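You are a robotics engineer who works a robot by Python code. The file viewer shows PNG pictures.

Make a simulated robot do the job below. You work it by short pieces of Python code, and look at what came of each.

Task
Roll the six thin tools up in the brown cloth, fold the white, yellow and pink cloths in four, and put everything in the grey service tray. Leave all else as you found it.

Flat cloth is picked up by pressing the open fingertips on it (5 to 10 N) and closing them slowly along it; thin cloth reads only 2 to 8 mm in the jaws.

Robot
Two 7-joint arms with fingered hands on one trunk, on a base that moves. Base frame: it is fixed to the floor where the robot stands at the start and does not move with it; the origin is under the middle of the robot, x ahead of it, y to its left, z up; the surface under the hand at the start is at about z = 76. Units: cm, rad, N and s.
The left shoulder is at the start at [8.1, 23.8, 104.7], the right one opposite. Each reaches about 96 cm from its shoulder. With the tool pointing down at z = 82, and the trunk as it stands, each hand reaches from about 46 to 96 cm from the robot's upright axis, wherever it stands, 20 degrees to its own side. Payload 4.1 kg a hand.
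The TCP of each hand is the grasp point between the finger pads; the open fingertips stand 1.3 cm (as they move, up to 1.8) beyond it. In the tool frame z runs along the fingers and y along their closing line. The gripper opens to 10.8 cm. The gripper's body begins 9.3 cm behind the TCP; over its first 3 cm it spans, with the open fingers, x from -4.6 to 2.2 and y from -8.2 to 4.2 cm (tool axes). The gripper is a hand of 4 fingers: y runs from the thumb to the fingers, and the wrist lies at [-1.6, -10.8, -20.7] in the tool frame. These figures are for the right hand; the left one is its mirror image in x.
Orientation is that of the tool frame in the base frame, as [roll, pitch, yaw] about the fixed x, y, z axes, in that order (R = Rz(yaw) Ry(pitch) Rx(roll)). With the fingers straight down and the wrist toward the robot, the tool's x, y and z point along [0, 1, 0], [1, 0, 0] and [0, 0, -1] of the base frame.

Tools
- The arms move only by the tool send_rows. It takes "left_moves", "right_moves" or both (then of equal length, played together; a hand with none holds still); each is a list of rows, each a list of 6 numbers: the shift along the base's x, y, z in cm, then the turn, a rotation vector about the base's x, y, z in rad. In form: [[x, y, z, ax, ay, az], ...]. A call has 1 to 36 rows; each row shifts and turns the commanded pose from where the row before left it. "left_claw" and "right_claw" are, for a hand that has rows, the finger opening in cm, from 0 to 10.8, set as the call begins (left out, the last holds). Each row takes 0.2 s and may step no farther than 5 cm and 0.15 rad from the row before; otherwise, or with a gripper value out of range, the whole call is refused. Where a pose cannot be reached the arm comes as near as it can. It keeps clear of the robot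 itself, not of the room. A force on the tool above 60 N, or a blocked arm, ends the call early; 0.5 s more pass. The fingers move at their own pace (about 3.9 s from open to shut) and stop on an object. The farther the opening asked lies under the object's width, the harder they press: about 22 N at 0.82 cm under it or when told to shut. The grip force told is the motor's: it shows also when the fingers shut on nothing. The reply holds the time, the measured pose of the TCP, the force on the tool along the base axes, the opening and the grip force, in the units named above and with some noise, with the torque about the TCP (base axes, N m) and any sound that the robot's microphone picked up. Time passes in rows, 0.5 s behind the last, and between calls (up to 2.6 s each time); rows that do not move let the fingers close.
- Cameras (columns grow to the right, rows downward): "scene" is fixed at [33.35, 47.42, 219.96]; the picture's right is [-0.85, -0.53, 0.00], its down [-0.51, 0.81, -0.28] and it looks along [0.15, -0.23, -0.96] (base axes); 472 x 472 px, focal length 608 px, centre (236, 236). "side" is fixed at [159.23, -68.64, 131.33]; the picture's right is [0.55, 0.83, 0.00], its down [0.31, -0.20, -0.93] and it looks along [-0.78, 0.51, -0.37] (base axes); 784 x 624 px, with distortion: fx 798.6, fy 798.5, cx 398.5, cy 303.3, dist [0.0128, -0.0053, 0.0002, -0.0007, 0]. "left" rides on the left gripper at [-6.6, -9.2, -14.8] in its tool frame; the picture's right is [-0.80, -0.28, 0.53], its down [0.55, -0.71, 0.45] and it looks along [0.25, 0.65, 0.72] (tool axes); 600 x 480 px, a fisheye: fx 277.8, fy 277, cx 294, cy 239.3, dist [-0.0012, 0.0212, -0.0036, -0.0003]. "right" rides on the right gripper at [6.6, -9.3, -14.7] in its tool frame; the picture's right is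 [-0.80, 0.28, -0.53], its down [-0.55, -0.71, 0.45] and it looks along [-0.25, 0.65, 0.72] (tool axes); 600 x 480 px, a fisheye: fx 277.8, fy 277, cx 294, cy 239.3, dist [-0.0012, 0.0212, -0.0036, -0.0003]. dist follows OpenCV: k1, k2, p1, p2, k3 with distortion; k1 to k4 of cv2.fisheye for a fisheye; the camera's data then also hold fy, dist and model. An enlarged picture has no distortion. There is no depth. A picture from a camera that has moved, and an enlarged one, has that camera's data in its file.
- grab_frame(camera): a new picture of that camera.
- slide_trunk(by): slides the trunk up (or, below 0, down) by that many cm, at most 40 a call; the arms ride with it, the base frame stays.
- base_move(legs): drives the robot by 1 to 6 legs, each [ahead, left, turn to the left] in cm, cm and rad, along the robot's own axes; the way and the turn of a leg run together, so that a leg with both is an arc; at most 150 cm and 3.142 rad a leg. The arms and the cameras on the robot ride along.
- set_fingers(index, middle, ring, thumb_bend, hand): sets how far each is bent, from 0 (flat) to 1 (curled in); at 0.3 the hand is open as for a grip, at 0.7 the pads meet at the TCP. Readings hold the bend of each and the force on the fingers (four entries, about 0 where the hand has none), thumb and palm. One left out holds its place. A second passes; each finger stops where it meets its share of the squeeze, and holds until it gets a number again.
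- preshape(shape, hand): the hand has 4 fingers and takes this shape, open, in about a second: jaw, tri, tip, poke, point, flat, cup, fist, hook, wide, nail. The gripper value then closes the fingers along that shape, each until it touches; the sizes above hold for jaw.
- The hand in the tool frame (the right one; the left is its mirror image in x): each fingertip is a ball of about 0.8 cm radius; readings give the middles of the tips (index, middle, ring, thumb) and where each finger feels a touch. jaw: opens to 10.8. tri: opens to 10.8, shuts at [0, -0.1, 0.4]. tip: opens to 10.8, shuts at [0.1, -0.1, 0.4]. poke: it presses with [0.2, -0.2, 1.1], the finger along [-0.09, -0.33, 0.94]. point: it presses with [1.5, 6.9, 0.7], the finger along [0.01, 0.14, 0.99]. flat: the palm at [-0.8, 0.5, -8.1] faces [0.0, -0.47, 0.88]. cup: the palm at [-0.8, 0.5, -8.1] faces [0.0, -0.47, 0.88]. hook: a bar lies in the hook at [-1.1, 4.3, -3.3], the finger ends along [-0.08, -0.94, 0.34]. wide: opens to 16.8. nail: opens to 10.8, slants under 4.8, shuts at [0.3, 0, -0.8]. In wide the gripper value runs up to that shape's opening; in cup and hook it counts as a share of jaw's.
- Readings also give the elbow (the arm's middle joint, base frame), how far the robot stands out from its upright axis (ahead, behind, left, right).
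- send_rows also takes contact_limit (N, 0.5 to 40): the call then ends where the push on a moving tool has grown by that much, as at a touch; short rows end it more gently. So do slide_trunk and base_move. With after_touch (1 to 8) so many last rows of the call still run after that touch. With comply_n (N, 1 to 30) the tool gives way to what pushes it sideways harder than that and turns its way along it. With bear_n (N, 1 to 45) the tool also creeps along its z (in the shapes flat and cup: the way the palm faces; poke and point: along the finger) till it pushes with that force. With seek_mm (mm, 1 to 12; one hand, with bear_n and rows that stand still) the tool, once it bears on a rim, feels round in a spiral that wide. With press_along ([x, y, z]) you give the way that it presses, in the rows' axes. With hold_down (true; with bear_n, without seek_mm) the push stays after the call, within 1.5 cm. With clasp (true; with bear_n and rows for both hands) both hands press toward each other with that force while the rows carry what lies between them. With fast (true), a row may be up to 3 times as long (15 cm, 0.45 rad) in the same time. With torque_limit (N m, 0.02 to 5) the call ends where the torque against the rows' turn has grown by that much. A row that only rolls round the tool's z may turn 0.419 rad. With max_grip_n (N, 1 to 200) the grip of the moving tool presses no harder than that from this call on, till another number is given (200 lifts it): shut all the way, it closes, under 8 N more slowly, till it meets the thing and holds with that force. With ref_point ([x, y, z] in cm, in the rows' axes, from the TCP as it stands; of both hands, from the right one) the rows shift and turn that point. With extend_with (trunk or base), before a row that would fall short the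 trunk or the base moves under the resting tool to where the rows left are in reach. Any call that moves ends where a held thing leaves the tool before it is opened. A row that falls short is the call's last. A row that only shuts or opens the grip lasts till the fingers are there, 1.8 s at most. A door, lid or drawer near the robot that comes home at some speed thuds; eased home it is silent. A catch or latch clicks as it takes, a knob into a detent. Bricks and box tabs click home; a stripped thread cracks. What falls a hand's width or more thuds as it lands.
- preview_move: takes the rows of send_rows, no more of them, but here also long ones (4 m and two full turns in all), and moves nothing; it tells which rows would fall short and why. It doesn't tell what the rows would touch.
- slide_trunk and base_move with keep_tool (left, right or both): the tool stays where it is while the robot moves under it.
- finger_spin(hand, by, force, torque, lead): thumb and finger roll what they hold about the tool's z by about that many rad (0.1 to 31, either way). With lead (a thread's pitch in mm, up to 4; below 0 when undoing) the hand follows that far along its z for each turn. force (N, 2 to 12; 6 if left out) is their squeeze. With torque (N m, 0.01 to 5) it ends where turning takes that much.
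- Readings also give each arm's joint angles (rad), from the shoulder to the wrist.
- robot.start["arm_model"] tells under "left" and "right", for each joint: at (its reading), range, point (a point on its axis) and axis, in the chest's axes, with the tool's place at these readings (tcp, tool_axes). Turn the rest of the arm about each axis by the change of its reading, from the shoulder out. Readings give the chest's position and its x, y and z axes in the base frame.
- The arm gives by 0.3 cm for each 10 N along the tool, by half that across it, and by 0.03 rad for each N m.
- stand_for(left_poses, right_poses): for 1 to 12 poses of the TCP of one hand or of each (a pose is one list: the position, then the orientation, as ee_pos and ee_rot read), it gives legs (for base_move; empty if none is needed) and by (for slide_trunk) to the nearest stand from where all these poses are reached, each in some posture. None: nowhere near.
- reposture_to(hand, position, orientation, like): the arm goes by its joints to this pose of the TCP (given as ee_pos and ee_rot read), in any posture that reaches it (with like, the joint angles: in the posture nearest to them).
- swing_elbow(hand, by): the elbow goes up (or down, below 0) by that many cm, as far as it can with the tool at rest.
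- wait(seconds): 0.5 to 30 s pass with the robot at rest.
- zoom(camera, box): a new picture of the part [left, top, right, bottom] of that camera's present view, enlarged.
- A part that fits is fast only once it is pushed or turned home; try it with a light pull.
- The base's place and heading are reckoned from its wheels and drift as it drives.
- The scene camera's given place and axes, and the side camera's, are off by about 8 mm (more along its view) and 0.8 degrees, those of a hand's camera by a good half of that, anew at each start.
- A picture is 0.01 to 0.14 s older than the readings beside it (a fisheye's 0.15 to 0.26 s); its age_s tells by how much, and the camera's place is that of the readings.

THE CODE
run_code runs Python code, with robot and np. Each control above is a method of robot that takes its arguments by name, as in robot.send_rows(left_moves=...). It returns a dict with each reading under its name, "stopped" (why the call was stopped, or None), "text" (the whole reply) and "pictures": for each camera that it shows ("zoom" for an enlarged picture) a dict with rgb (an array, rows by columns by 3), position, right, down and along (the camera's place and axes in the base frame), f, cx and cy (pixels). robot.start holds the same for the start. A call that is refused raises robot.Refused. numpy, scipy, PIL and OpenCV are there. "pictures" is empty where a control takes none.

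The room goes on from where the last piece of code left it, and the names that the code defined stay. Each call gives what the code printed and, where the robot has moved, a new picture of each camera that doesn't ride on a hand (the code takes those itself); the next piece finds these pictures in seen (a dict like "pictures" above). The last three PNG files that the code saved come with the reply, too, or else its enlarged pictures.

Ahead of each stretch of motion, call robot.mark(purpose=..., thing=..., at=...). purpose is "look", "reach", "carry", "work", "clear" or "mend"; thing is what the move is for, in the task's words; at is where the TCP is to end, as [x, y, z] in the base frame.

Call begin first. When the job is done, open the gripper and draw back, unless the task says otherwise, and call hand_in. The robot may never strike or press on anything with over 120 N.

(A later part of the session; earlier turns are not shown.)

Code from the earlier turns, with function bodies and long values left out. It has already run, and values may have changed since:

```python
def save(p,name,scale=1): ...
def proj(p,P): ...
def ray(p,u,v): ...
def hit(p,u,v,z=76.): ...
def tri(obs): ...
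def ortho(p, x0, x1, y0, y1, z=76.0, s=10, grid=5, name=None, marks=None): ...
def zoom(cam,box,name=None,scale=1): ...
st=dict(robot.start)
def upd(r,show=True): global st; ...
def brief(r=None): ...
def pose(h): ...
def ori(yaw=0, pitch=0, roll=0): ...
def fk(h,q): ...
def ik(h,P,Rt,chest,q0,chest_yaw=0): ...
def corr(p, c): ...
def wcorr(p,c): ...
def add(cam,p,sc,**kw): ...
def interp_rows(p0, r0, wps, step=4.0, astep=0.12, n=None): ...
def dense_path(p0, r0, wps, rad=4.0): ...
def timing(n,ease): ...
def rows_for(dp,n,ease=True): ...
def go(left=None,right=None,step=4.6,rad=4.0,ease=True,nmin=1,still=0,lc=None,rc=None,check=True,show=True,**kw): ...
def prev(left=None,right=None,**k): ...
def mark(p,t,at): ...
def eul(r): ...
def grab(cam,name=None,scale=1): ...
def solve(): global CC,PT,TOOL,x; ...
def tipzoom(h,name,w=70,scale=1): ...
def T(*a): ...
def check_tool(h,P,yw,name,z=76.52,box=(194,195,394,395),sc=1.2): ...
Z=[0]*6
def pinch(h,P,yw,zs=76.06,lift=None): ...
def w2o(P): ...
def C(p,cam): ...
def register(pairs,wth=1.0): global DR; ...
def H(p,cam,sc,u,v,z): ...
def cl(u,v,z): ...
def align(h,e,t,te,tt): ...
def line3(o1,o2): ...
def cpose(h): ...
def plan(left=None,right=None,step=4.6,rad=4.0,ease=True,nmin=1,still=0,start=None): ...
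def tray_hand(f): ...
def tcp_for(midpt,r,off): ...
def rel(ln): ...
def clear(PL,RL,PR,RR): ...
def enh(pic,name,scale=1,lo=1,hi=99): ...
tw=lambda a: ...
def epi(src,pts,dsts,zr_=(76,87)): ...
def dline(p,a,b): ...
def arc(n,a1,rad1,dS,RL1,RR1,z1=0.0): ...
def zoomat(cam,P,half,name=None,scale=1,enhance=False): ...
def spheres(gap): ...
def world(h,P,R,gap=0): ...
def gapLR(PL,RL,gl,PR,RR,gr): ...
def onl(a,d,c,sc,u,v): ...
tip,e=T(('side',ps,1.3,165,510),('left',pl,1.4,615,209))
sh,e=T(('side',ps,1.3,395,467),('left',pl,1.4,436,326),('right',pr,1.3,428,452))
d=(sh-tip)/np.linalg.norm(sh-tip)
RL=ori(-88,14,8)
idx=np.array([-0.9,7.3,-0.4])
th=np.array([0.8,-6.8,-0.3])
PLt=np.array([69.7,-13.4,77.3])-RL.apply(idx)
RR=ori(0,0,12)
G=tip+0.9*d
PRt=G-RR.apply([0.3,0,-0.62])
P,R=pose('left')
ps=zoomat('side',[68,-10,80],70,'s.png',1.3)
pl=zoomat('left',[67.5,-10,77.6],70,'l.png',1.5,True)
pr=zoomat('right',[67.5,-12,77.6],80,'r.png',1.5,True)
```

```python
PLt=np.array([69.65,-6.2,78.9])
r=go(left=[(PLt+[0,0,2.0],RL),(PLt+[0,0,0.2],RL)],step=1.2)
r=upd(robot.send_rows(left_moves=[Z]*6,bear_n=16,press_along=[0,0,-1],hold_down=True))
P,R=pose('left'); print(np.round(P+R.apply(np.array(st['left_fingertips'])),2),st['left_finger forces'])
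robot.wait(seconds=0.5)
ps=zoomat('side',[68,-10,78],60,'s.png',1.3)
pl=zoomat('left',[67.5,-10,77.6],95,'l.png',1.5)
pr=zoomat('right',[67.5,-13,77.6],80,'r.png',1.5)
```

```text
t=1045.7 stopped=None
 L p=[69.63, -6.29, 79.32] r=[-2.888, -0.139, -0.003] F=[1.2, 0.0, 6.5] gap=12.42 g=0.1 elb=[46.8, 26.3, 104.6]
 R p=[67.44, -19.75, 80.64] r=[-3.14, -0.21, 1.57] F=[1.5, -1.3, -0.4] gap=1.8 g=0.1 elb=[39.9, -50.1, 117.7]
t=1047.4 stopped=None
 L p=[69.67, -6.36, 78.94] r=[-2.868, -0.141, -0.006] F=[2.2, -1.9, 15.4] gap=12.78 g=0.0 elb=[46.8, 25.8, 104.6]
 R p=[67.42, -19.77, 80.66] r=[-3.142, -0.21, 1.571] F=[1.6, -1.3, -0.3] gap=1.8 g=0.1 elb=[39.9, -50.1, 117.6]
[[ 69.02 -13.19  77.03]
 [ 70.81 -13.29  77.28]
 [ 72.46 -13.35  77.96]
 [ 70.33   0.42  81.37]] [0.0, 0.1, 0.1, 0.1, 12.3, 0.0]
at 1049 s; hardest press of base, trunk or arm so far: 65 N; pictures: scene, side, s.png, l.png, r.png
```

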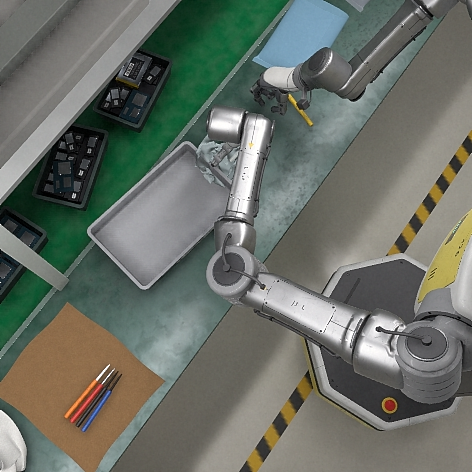

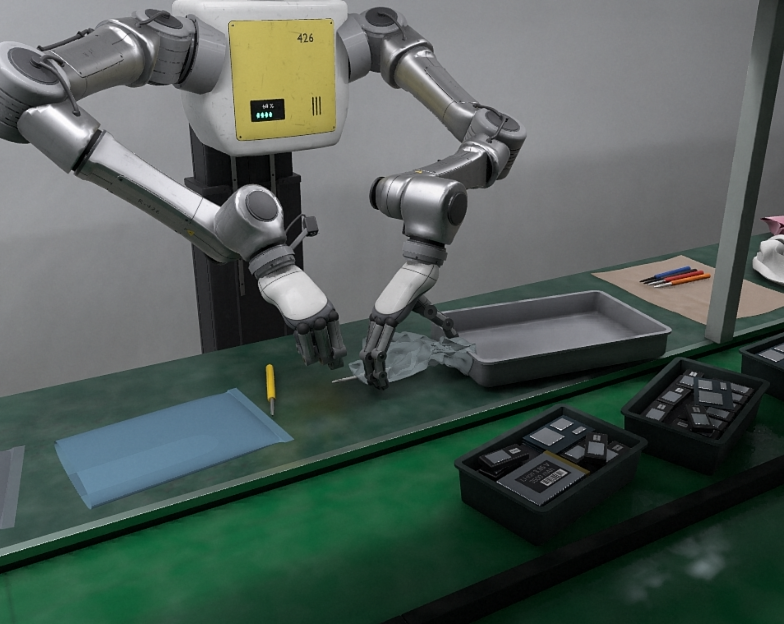

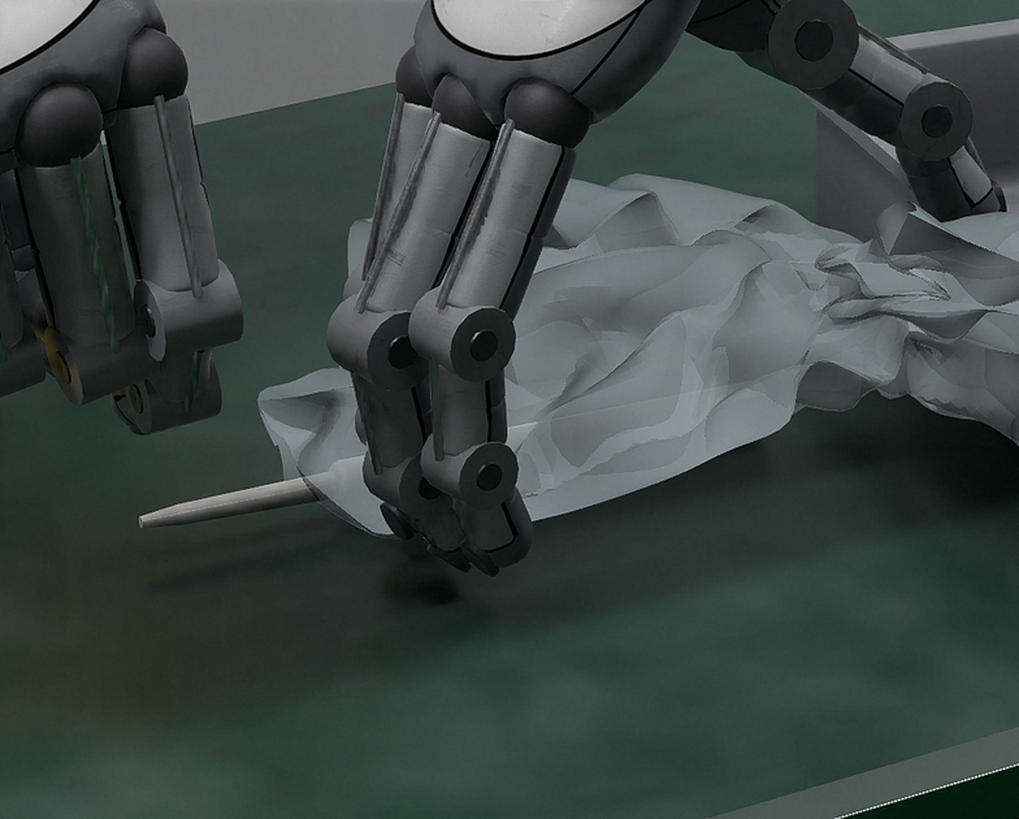

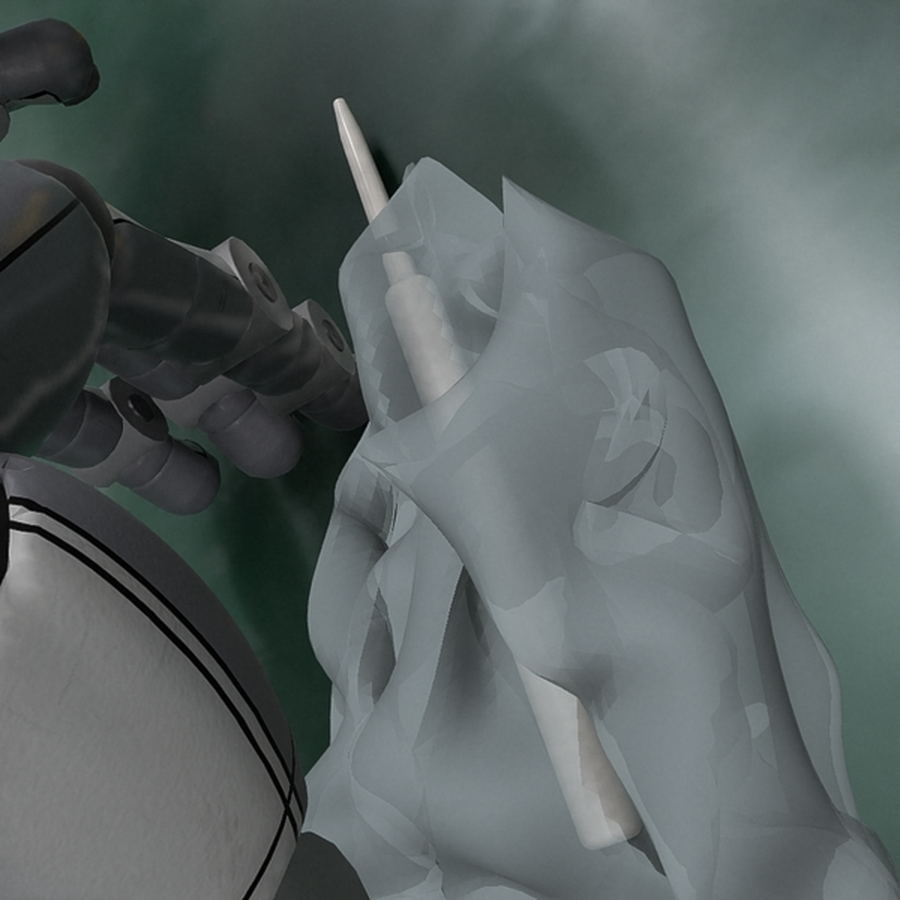

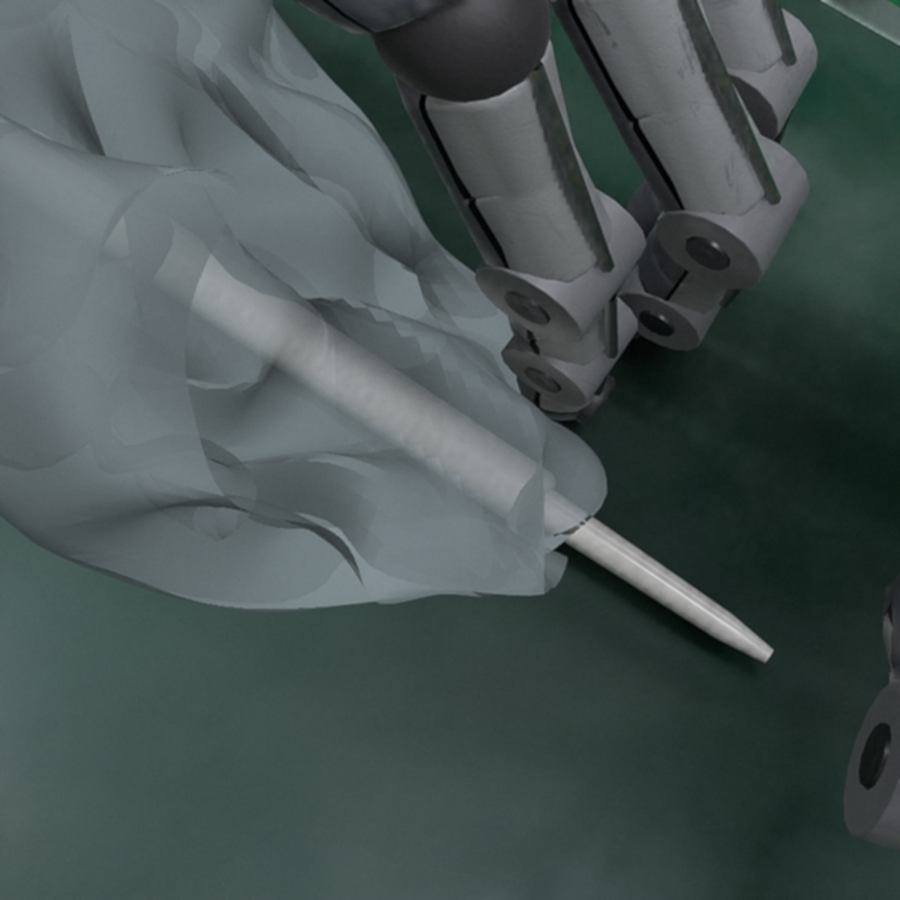

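```python
RL=ori(-88,19,-10)
ring=np.array([2.67,7.08,-0.57])
PLt=np.array([64.9,-13.0,77.3])-RL.apply(ring); print(PLt,PLt+RL.apply([0.8,-6.88,-0.3]),PLt+RL.apply([0.94,7.15,-0.13]))
mark('mend','grey sleeve (film at the silver tool)',list(PLt))
r=go(left=[([69.7,-6.3,83.0],ori(-88,16,6)),(PLt+[0,0,4.8],RL)],step=2.0,still=2)
robot.wait(seconds=0.5)
pl=zoomat('left',[66,-11,77.6],70,'l.png',1.5,True)
pr=zoomat('right',[66,-13,77.6],80,'r.png',1.5,True)
o=ortho(C(pl,'left'),59,75,-21,3,77.6,40,1,'o.png')
```

```text
[61.93850913 -6.37323824 79.51264557] [62.55268948  0.10635217 81.90055062] [ 63.12176158 -13.08502839  77.15154697]
t=1051.6 stopped=None
 L p=[61.93, -6.22, 84.45] r=[-2.832, 0.166, 0.095] F=[0.8, -0.8, -0.9] gap=12.5 g=0.0 elb=[47.4, 27.1, 106.2]
 R p=[67.47, -19.74, 80.65] r=[-3.14, -0.21, 1.57] F=[1.3, -1.5, -0.7] gap=1.8 g=0.1 elb=[39.9, -50.1, 117.7]
at 1053 s; hardest press of base, trunk or arm so far: 65 N; pictures: scene, side, l.png, r.png, o.png
```

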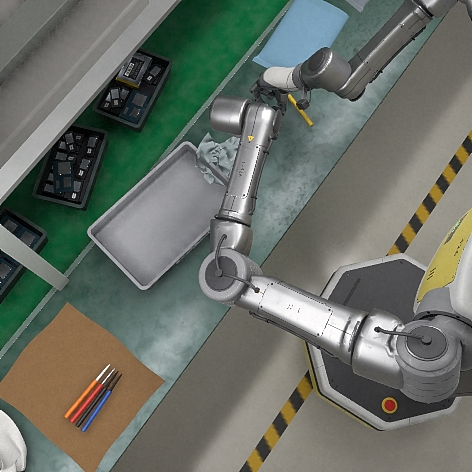

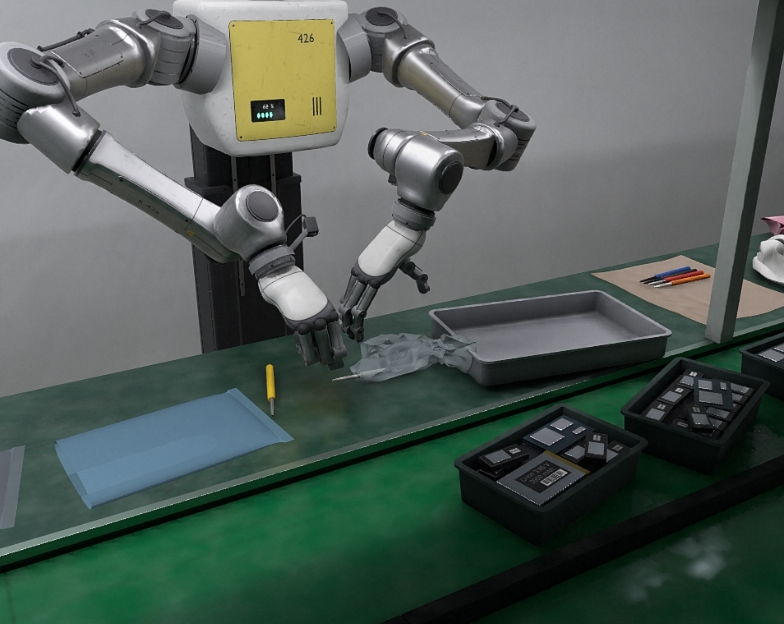

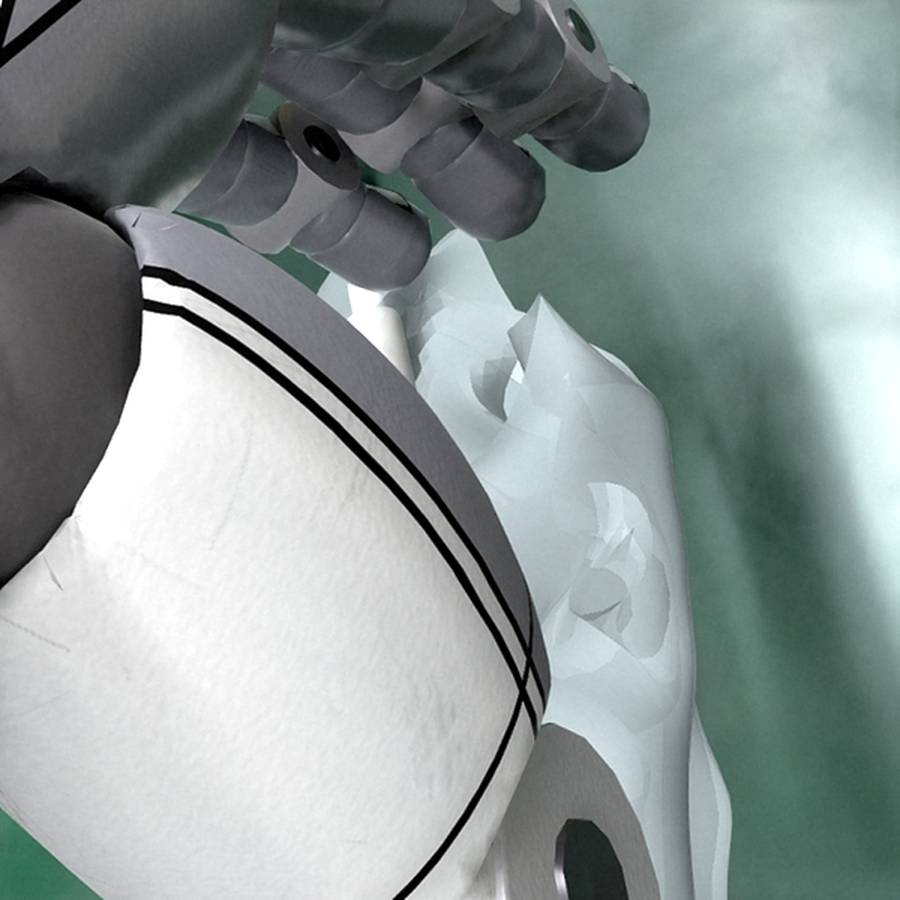

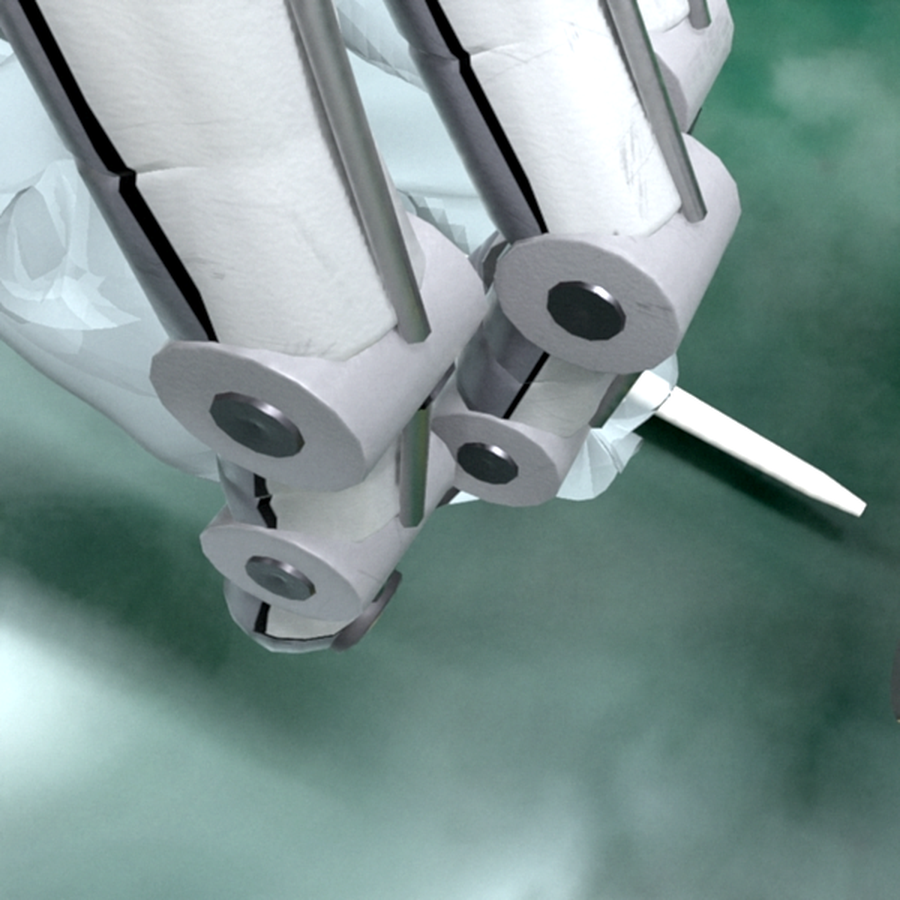

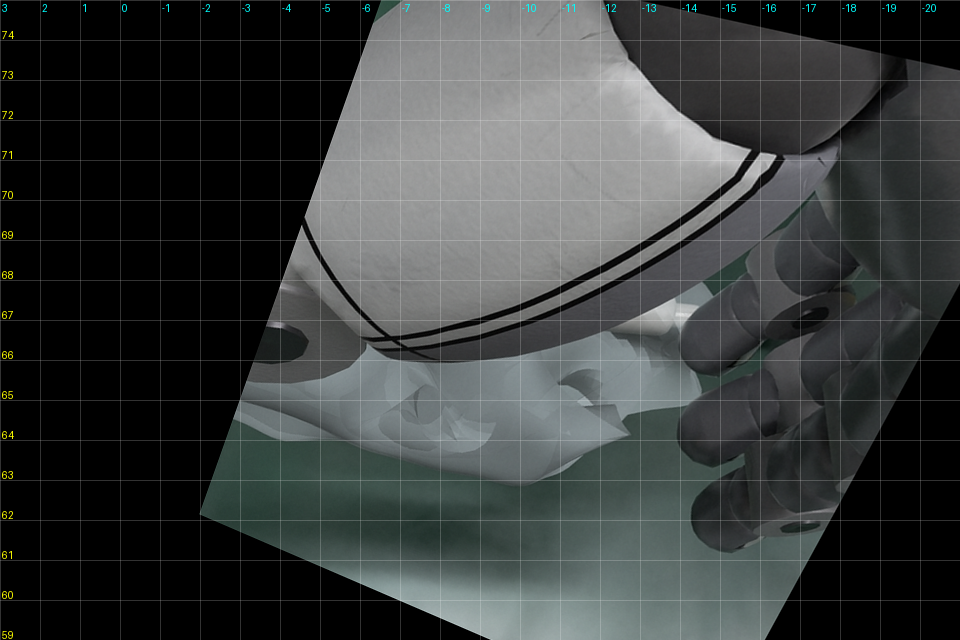

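```python
r=upd(robot.set_fingers(middle=0.92,hand='left')); ft=np.array(st['left_fingertips']); print(ft)
RL=ori(-96,19,-6)
mid=(ft[0]+ft[2])/2
PLt=np.array([67.2,-12.3,77.35])-RL.apply(mid); print(PLt,np.round(PLt+RL.apply(ft),2))
mark('mend','grey sleeve (film at the silver tool)',list(PLt))
r=go(left=[(PLt+[0,0,4.2],RL),(PLt+[0,0,0.4],RL)],step=1.5)
r=upd(robot.send_rows(left_moves=[Z]*5,bear_n=16,press_along=[0,0,-1],hold_down=True))
P,R=pose('left'); print(np.round(P+R.apply(np.array(st['left_fingertips'])),2),st['left_finger forces'])
robot.wait(seconds=0.5)
ps=zoomat('side',[68,-10,78],60,'s.png',1.3)
pl=zoomat('left',[67.5,-10,77.6],95,'l.png',1.5)
pr=zoomat('right',[67.5,-13,77.6],80,'r.png',1.5)
```

```text
t=1053.8 stopped=None
 L p=[61.94, -6.21, 84.43] r=[-2.832, 0.166, 0.095] F=[0.7, -0.6, -0.9] gap=12.51 g=0.0 elb=[47.4, 27.1, 106.2]
 R p=[67.47, -19.74, 80.64] r=[-3.14, -0.21, 1.57] F=[1.3, -1.4, -0.6] gap=1.8 g=0.0 elb=[39.9, -50.1, 117.7]
[[-0.87  7.07 -0.11]
 [ 0.96  2.93  0.02]
 [ 2.67  7.08 -0.57]
 [ 0.79 -7.01 -0.28]]
[66.98204204 -5.47080346 79.4226297 ] [[ 65.43 -12.09  77.31]
 [ 67.64  -8.29  78.36]
 [ 68.97 -12.51  77.39]
 [ 68.48   0.97  81.89]]
t=1055.7 stopped=None
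 L p=[66.97, -5.5, 79.83] r=[-2.805, 0.102, -0.066] F=[0.9, 0.6, 3.4] gap=12.45 g=0.1 elb=[47.5, 23.0, 106.1]
 R p=[67.46, -19.74, 80.65] r=[-3.14, -0.21, 1.57] F=[1.4, -1.5, -0.7] gap=1.8 g=0.0 elb=[39.9, -50.1, 117.7]
t=1057.0 stopped=None
 L p=[67.01, -5.57, 79.15] r=[-2.815, 0.099, -0.068] F=[-0.3, 0.3, 13.1] gap=12.43 g=0.9 elb=[47.3, 22.8, 105.7]
 R p=[67.42, -19.73, 80.68] r=[-3.142, -0.21, 1.571] F=[1.5, -1.4, -0.8] gap=1.8 g=0.1 elb=[39.9, -50.1, 117.7]
[[ 65.52 -11.92  77.07]
 [ 68.62  -5.75  83.94]
 [ 69.02 -12.61  77.16]
 [ 68.46   0.88  81.54]] [0.1, 0.0, 0.0, 0.0, 2.5, 0.0]
at 1059 s; hardest press of base, trunk or arm so far: 65 N; pictures: scene, side, s.png, l.png, r.png
```

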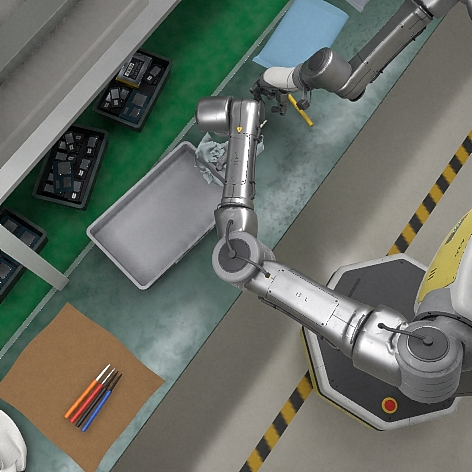

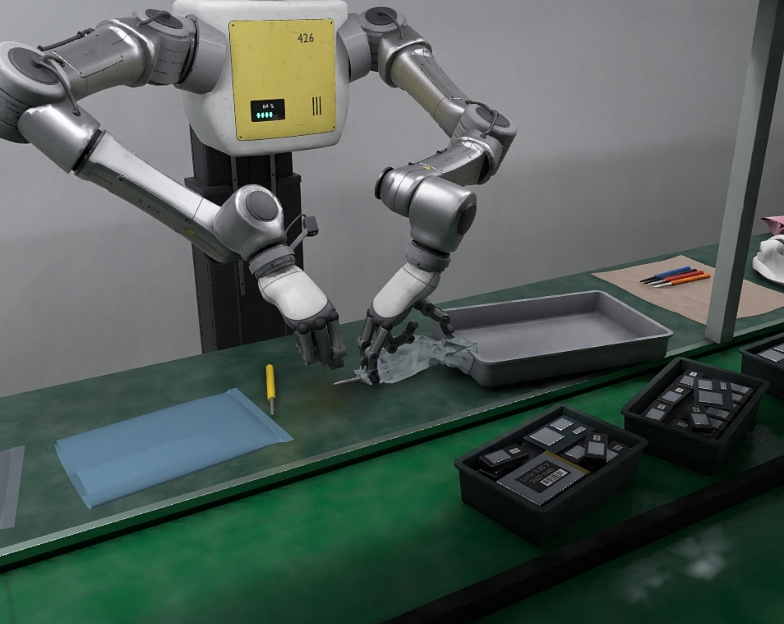

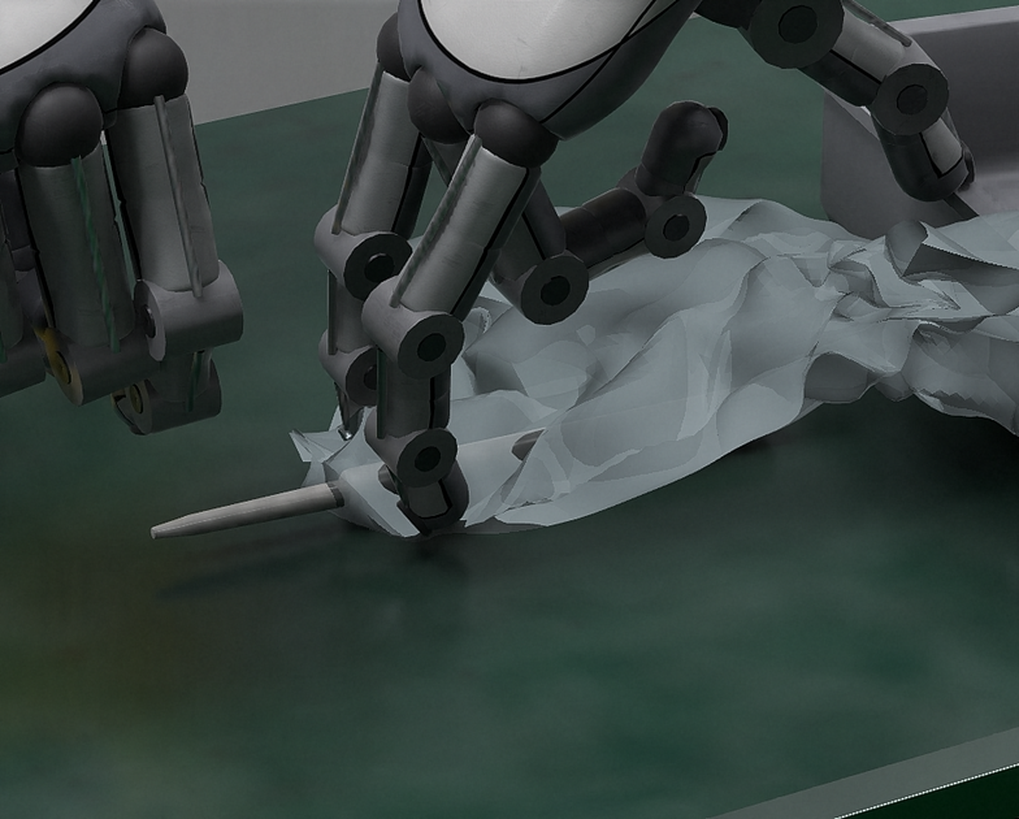

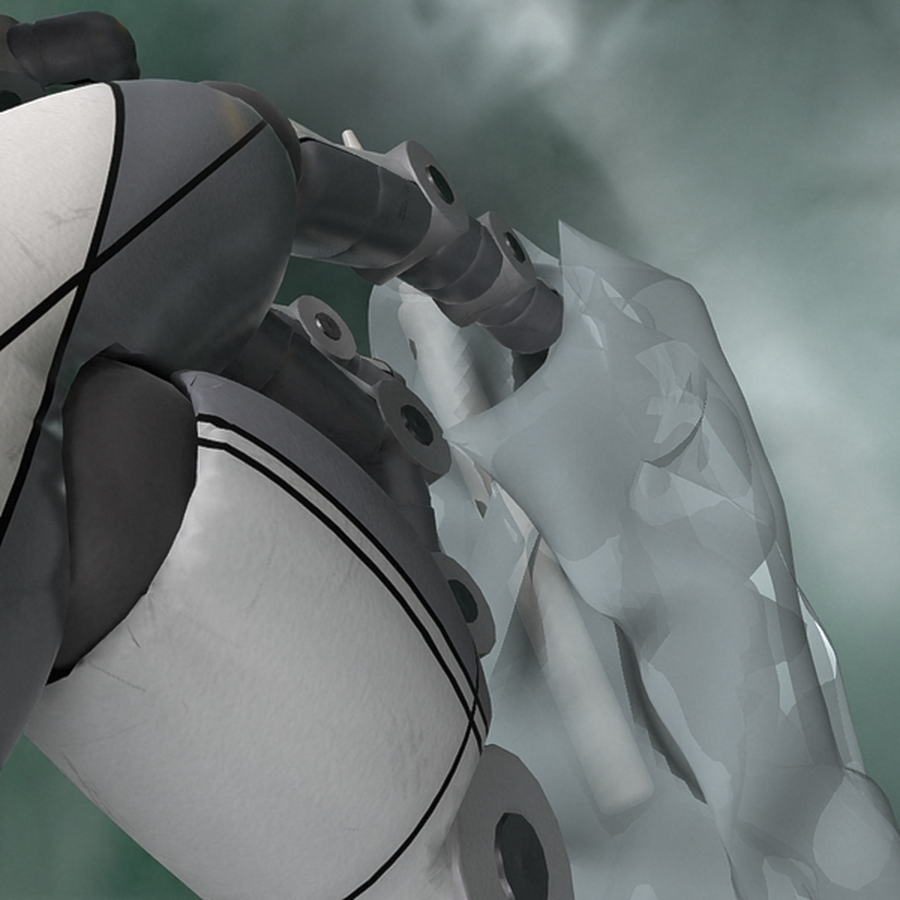

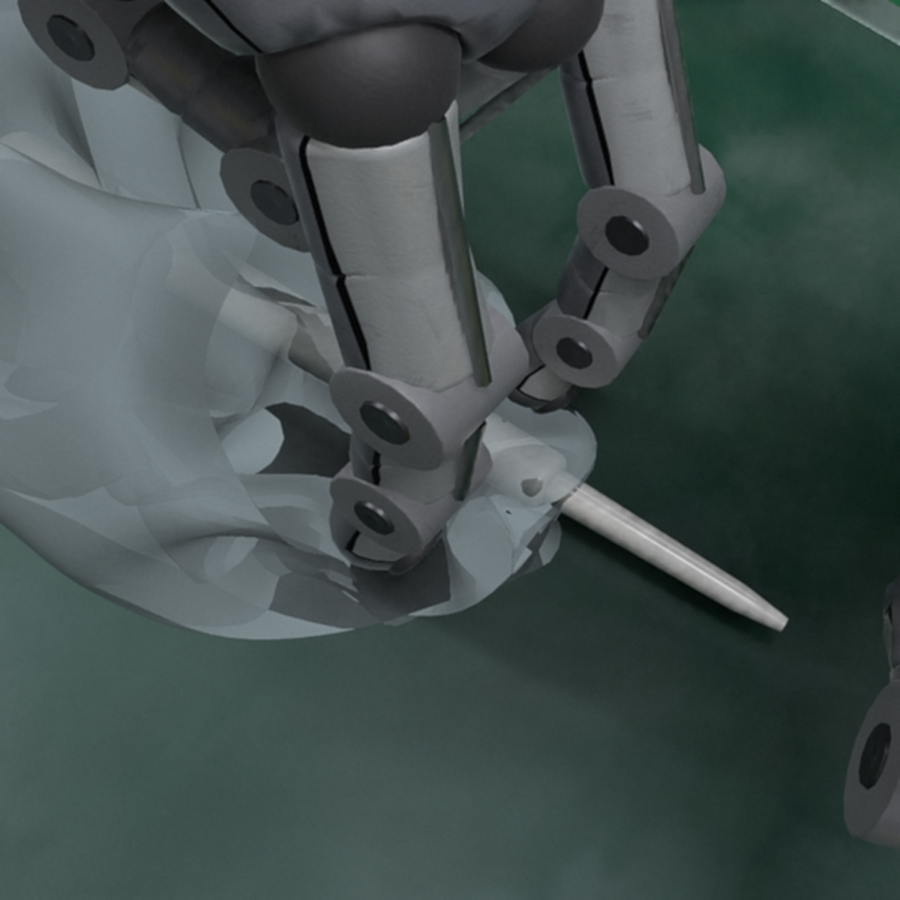

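```python
tip,e=T(('side',ps,1.3,153,533),('right',pr,1.5,785,625)); print('tip',tip,e)
ho,e=T(('side',ps,1.3,335,493),('right',pr,1.5,572,497)); print('hole',ho,e)
d=(ho-tip)/np.linalg.norm(ho-tip); print(d,np.linalg.norm(ho-tip), np.degrees(np.arctan2(d[1],d[0])))
RR=ori(np.degrees(np.arctan2(d[1],d[0]))-90,0,16)
G=tip+0.9*d; PRt=G-RR.apply([0.3,0,-0.62]); print(PRt)
mark('mend','silver tool in the grey sleeve',list(PRt))
r=go(right=[(PRt+[0,-0.6,1.8],RR),(PRt,RR)],rc=1.7,step=1.2,still=1)
robot.wait(seconds=0.5)
ps=zoomat('side',[68,-14,78],40,'s.png',1.3)
pr=zoomat('right',G,50,'r.png',1.3)
```

```text
tip [ 66.72 -18.3   76.76] [0.04 0.04]
hole [ 67.18 -14.13  76.76] [0.1 0.1]
[0.10964664 0.99397063 0.        ] 4.195294983669206 83.70505366151556
[ 66.80580032 -17.52220143  76.08132654]
t=1060.5 stopped=None
 L p=[67.03, -5.58, 79.06] r=[-2.821, 0.098, -0.069] F=[0.7, 0.3, 14.9] gap=12.52 g=1.3 elb=[47.3, 22.8, 105.6]
 R p=[66.79, -17.53, 76.07] r=[-3.14, -0.276, 1.464] F=[1.2, 0.0, -0.7] gap=1.65 g=0.2 elb=[39.8, -49.0, 112.0]
at 1062 s; hardest press of base, trunk or arm so far: 65 N; pictures: scene, side, s.png, r.png
```

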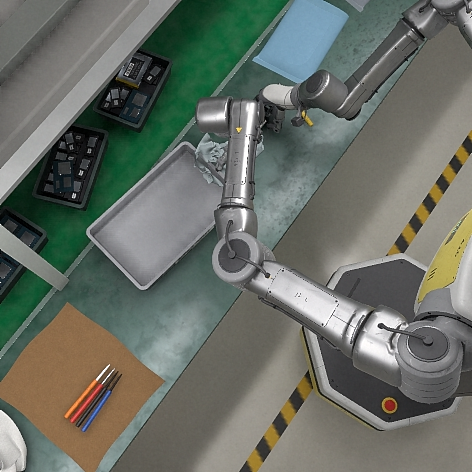

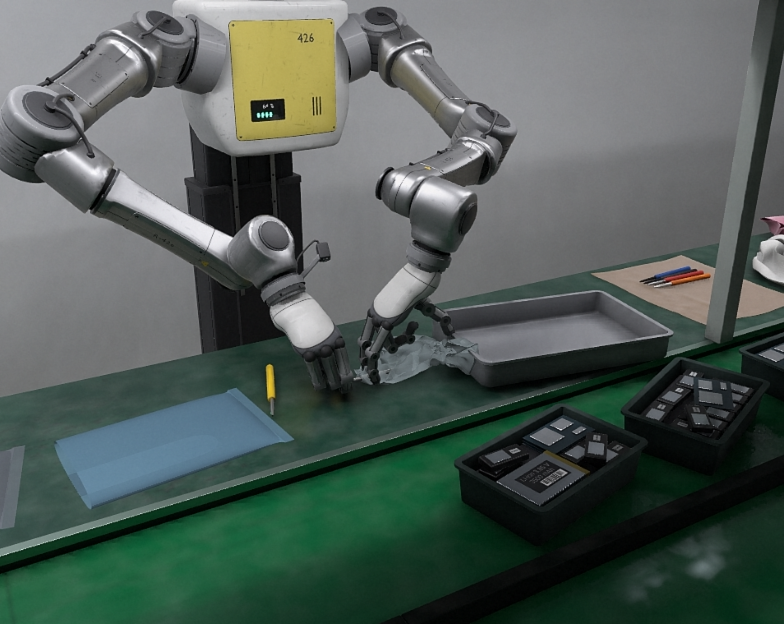

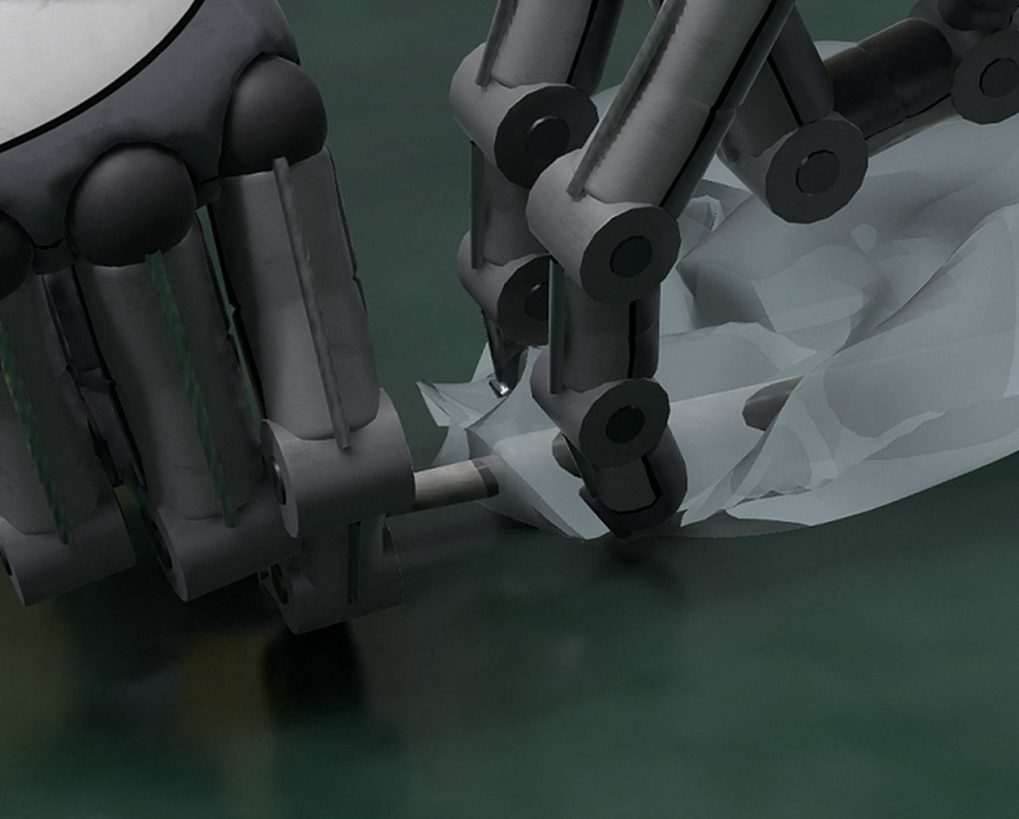

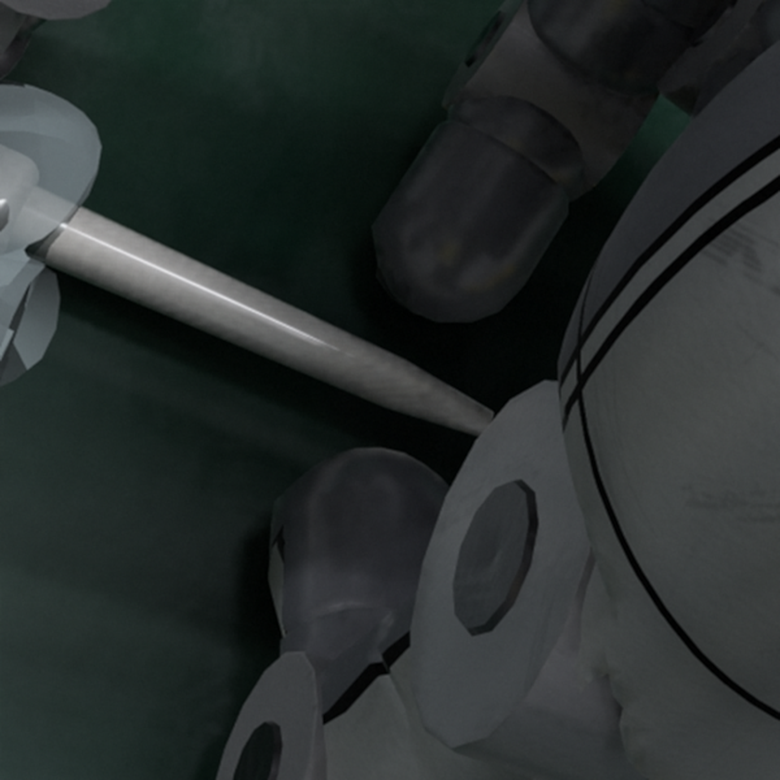

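```python
r=upd(robot.send_rows(right_moves=[Z]*6,right_claw=0,max_grip_n=25))
P0=PRt.copy()
r=go(right=[(P0+1.3*d+[0,0,0.1],RR)],step=0.35,ease=False,still=2,rc=0)
robot.wait(seconds=0.5)
ps=zoomat('side',[68,-9,78],55,'s.png',1.3,True)
pl=zoomat('left',[67.5,-6,77.6],80,'l.png',1.4,True)
pr=zoomat('right',[67,-14.5,77],65,'r.png',1.3,True)
```

```text
t=1067.0 stopped=None
 L p=[67.02, -5.56, 79.06] r=[-2.821, 0.098, -0.069] F=[0.2, 0.7, 15.1] gap=12.46 g=1.2 elb=[47.3, 22.8, 105.6]
 R p=[66.8, -17.52, 76.09] r=[-3.14, -0.274, 1.466] F=[1.1, 0.1, -0.7] gap=0.0 g=7.4 elb=[39.8, -49.0, 112.1]
t=1068.8 stopped=None
 L p=[67.01, -5.58, 79.05] r=[-2.822, 0.1, -0.07] F=[0.1, 1.6, 15.1] gap=12.46 g=2.2 elb=[47.4, 22.9, 105.4]
 R p=[66.92, -16.29, 76.17] r=[-3.141, -0.283, 1.459] F=[0.8, -1.2, -1.3] gap=0.0 g=21.6 elb=[40.5, -48.3, 112.0]
at 1072 s; hardest press of base, trunk or arm so far: 65 N; pictures: scene, side, s.png, l.png, r.png
```

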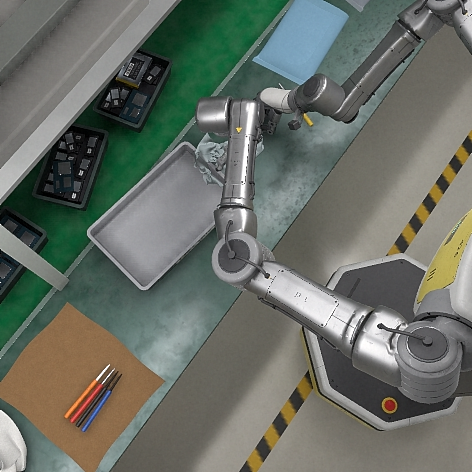

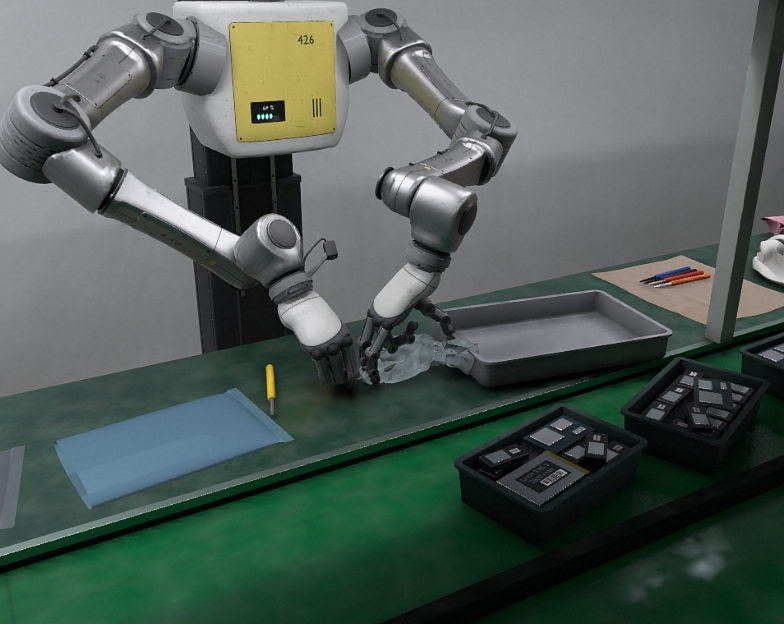

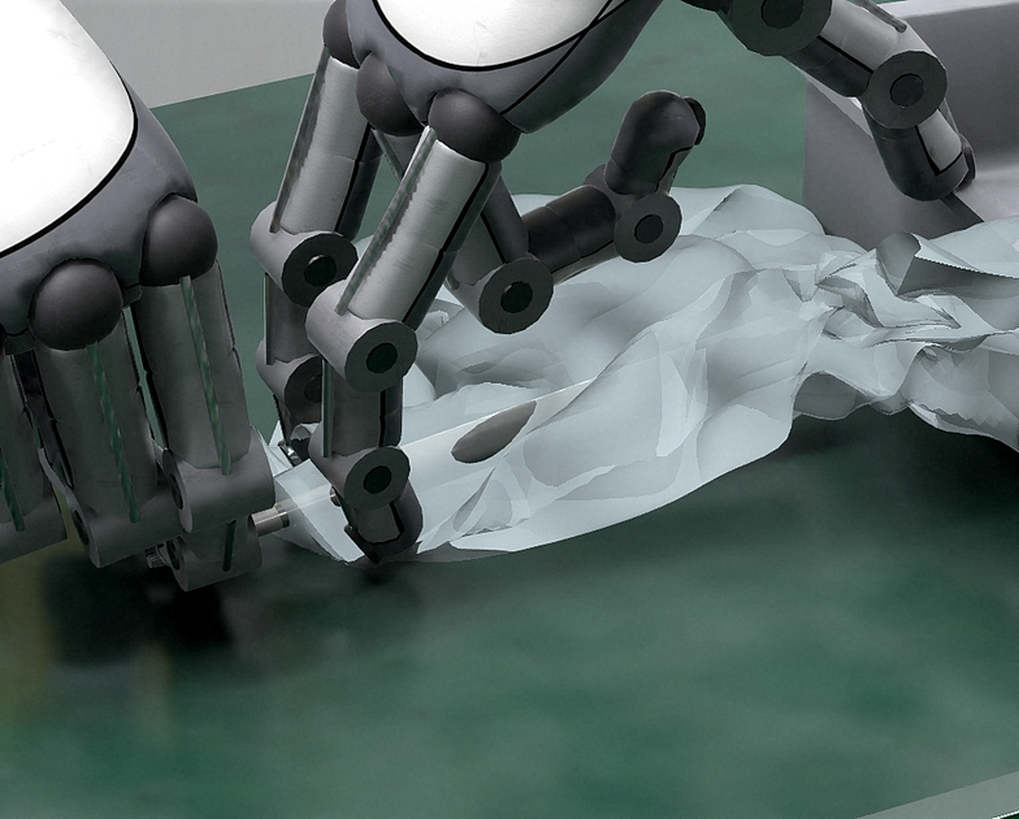

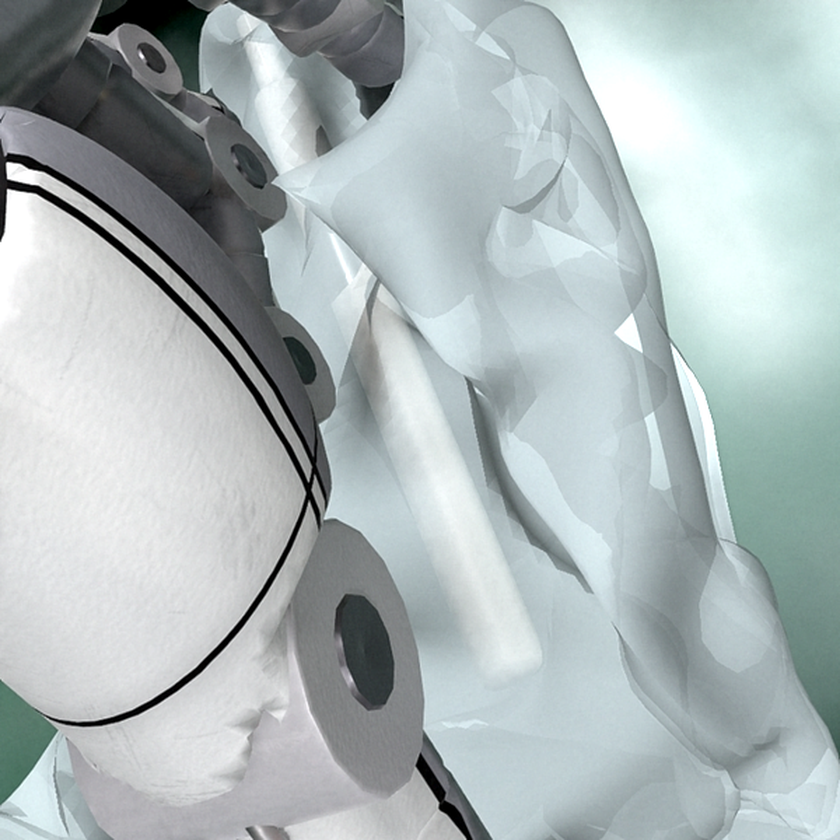

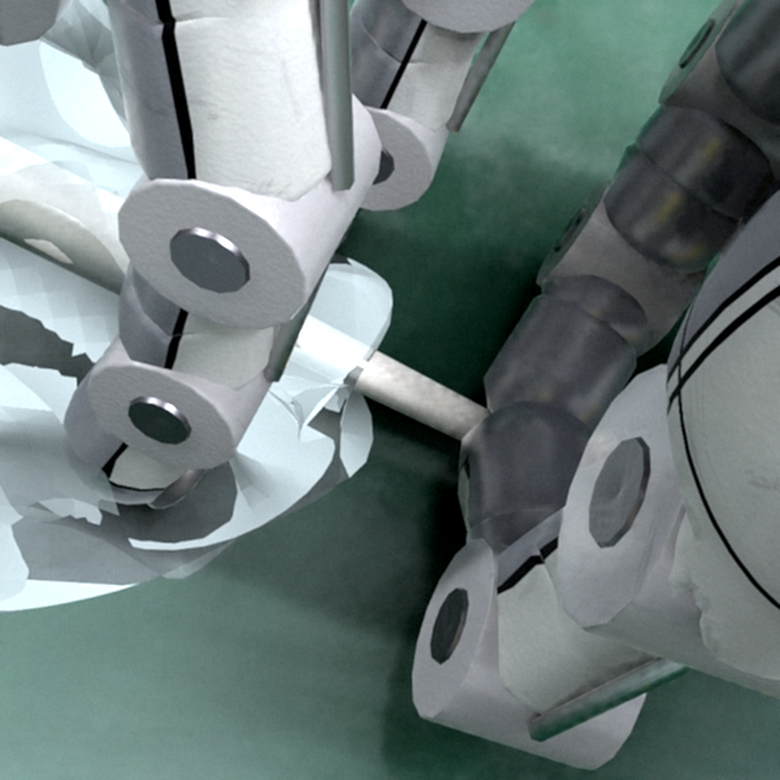

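```python
r=go(right=[(P0+2.8*d+[0,0,0.1],RR)],step=0.35,ease=False,still=2,rc=0)
print(st['right_fingertips'],st['right_finger forces'],st['right_touch'])
robot.wait(seconds=0.5)
ps=zoomat('side',[67,-13,77.5],35,'s.png',1.3,True)
pl=zoomat('left',[67.5,-6,77.6],95,'l.png',1.4,True)
pr=zoomat('right',[67,-14.5,77],65,'r.png',1.3,True)
```

```text
t=1076.1 stopped=None
 L p=[67.03, -5.59, 79.06] r=[-2.819, 0.098, -0.069] F=[0.2, 1.8, 15.3] gap=12.43 g=1.6 elb=[47.4, 22.9, 105.5]
 R p=[67.12, -14.76, 76.17] r=[-3.141, -0.283, 1.459] F=[0.7, -3.6, -0.2] gap=0.0 g=22.3 elb=[41.2, -47.3, 111.6]
[[0.42, 0.47, -0.66], [-0.88, -0.25, -6.36], [-2.67, -0.51, -7.17], [0.23, -0.56, -0.78]] [26.6, 0.0, 0.0, 0.0, 30.0, 0.1] [[0.39, 0.15, -0.19], None, None, [0.22, -0.17, -0.23]]
at 1079 s; hardest press of base, trunk or arm so far: 65 N; pictures: scene, side, s.png, l.png, r.png
```

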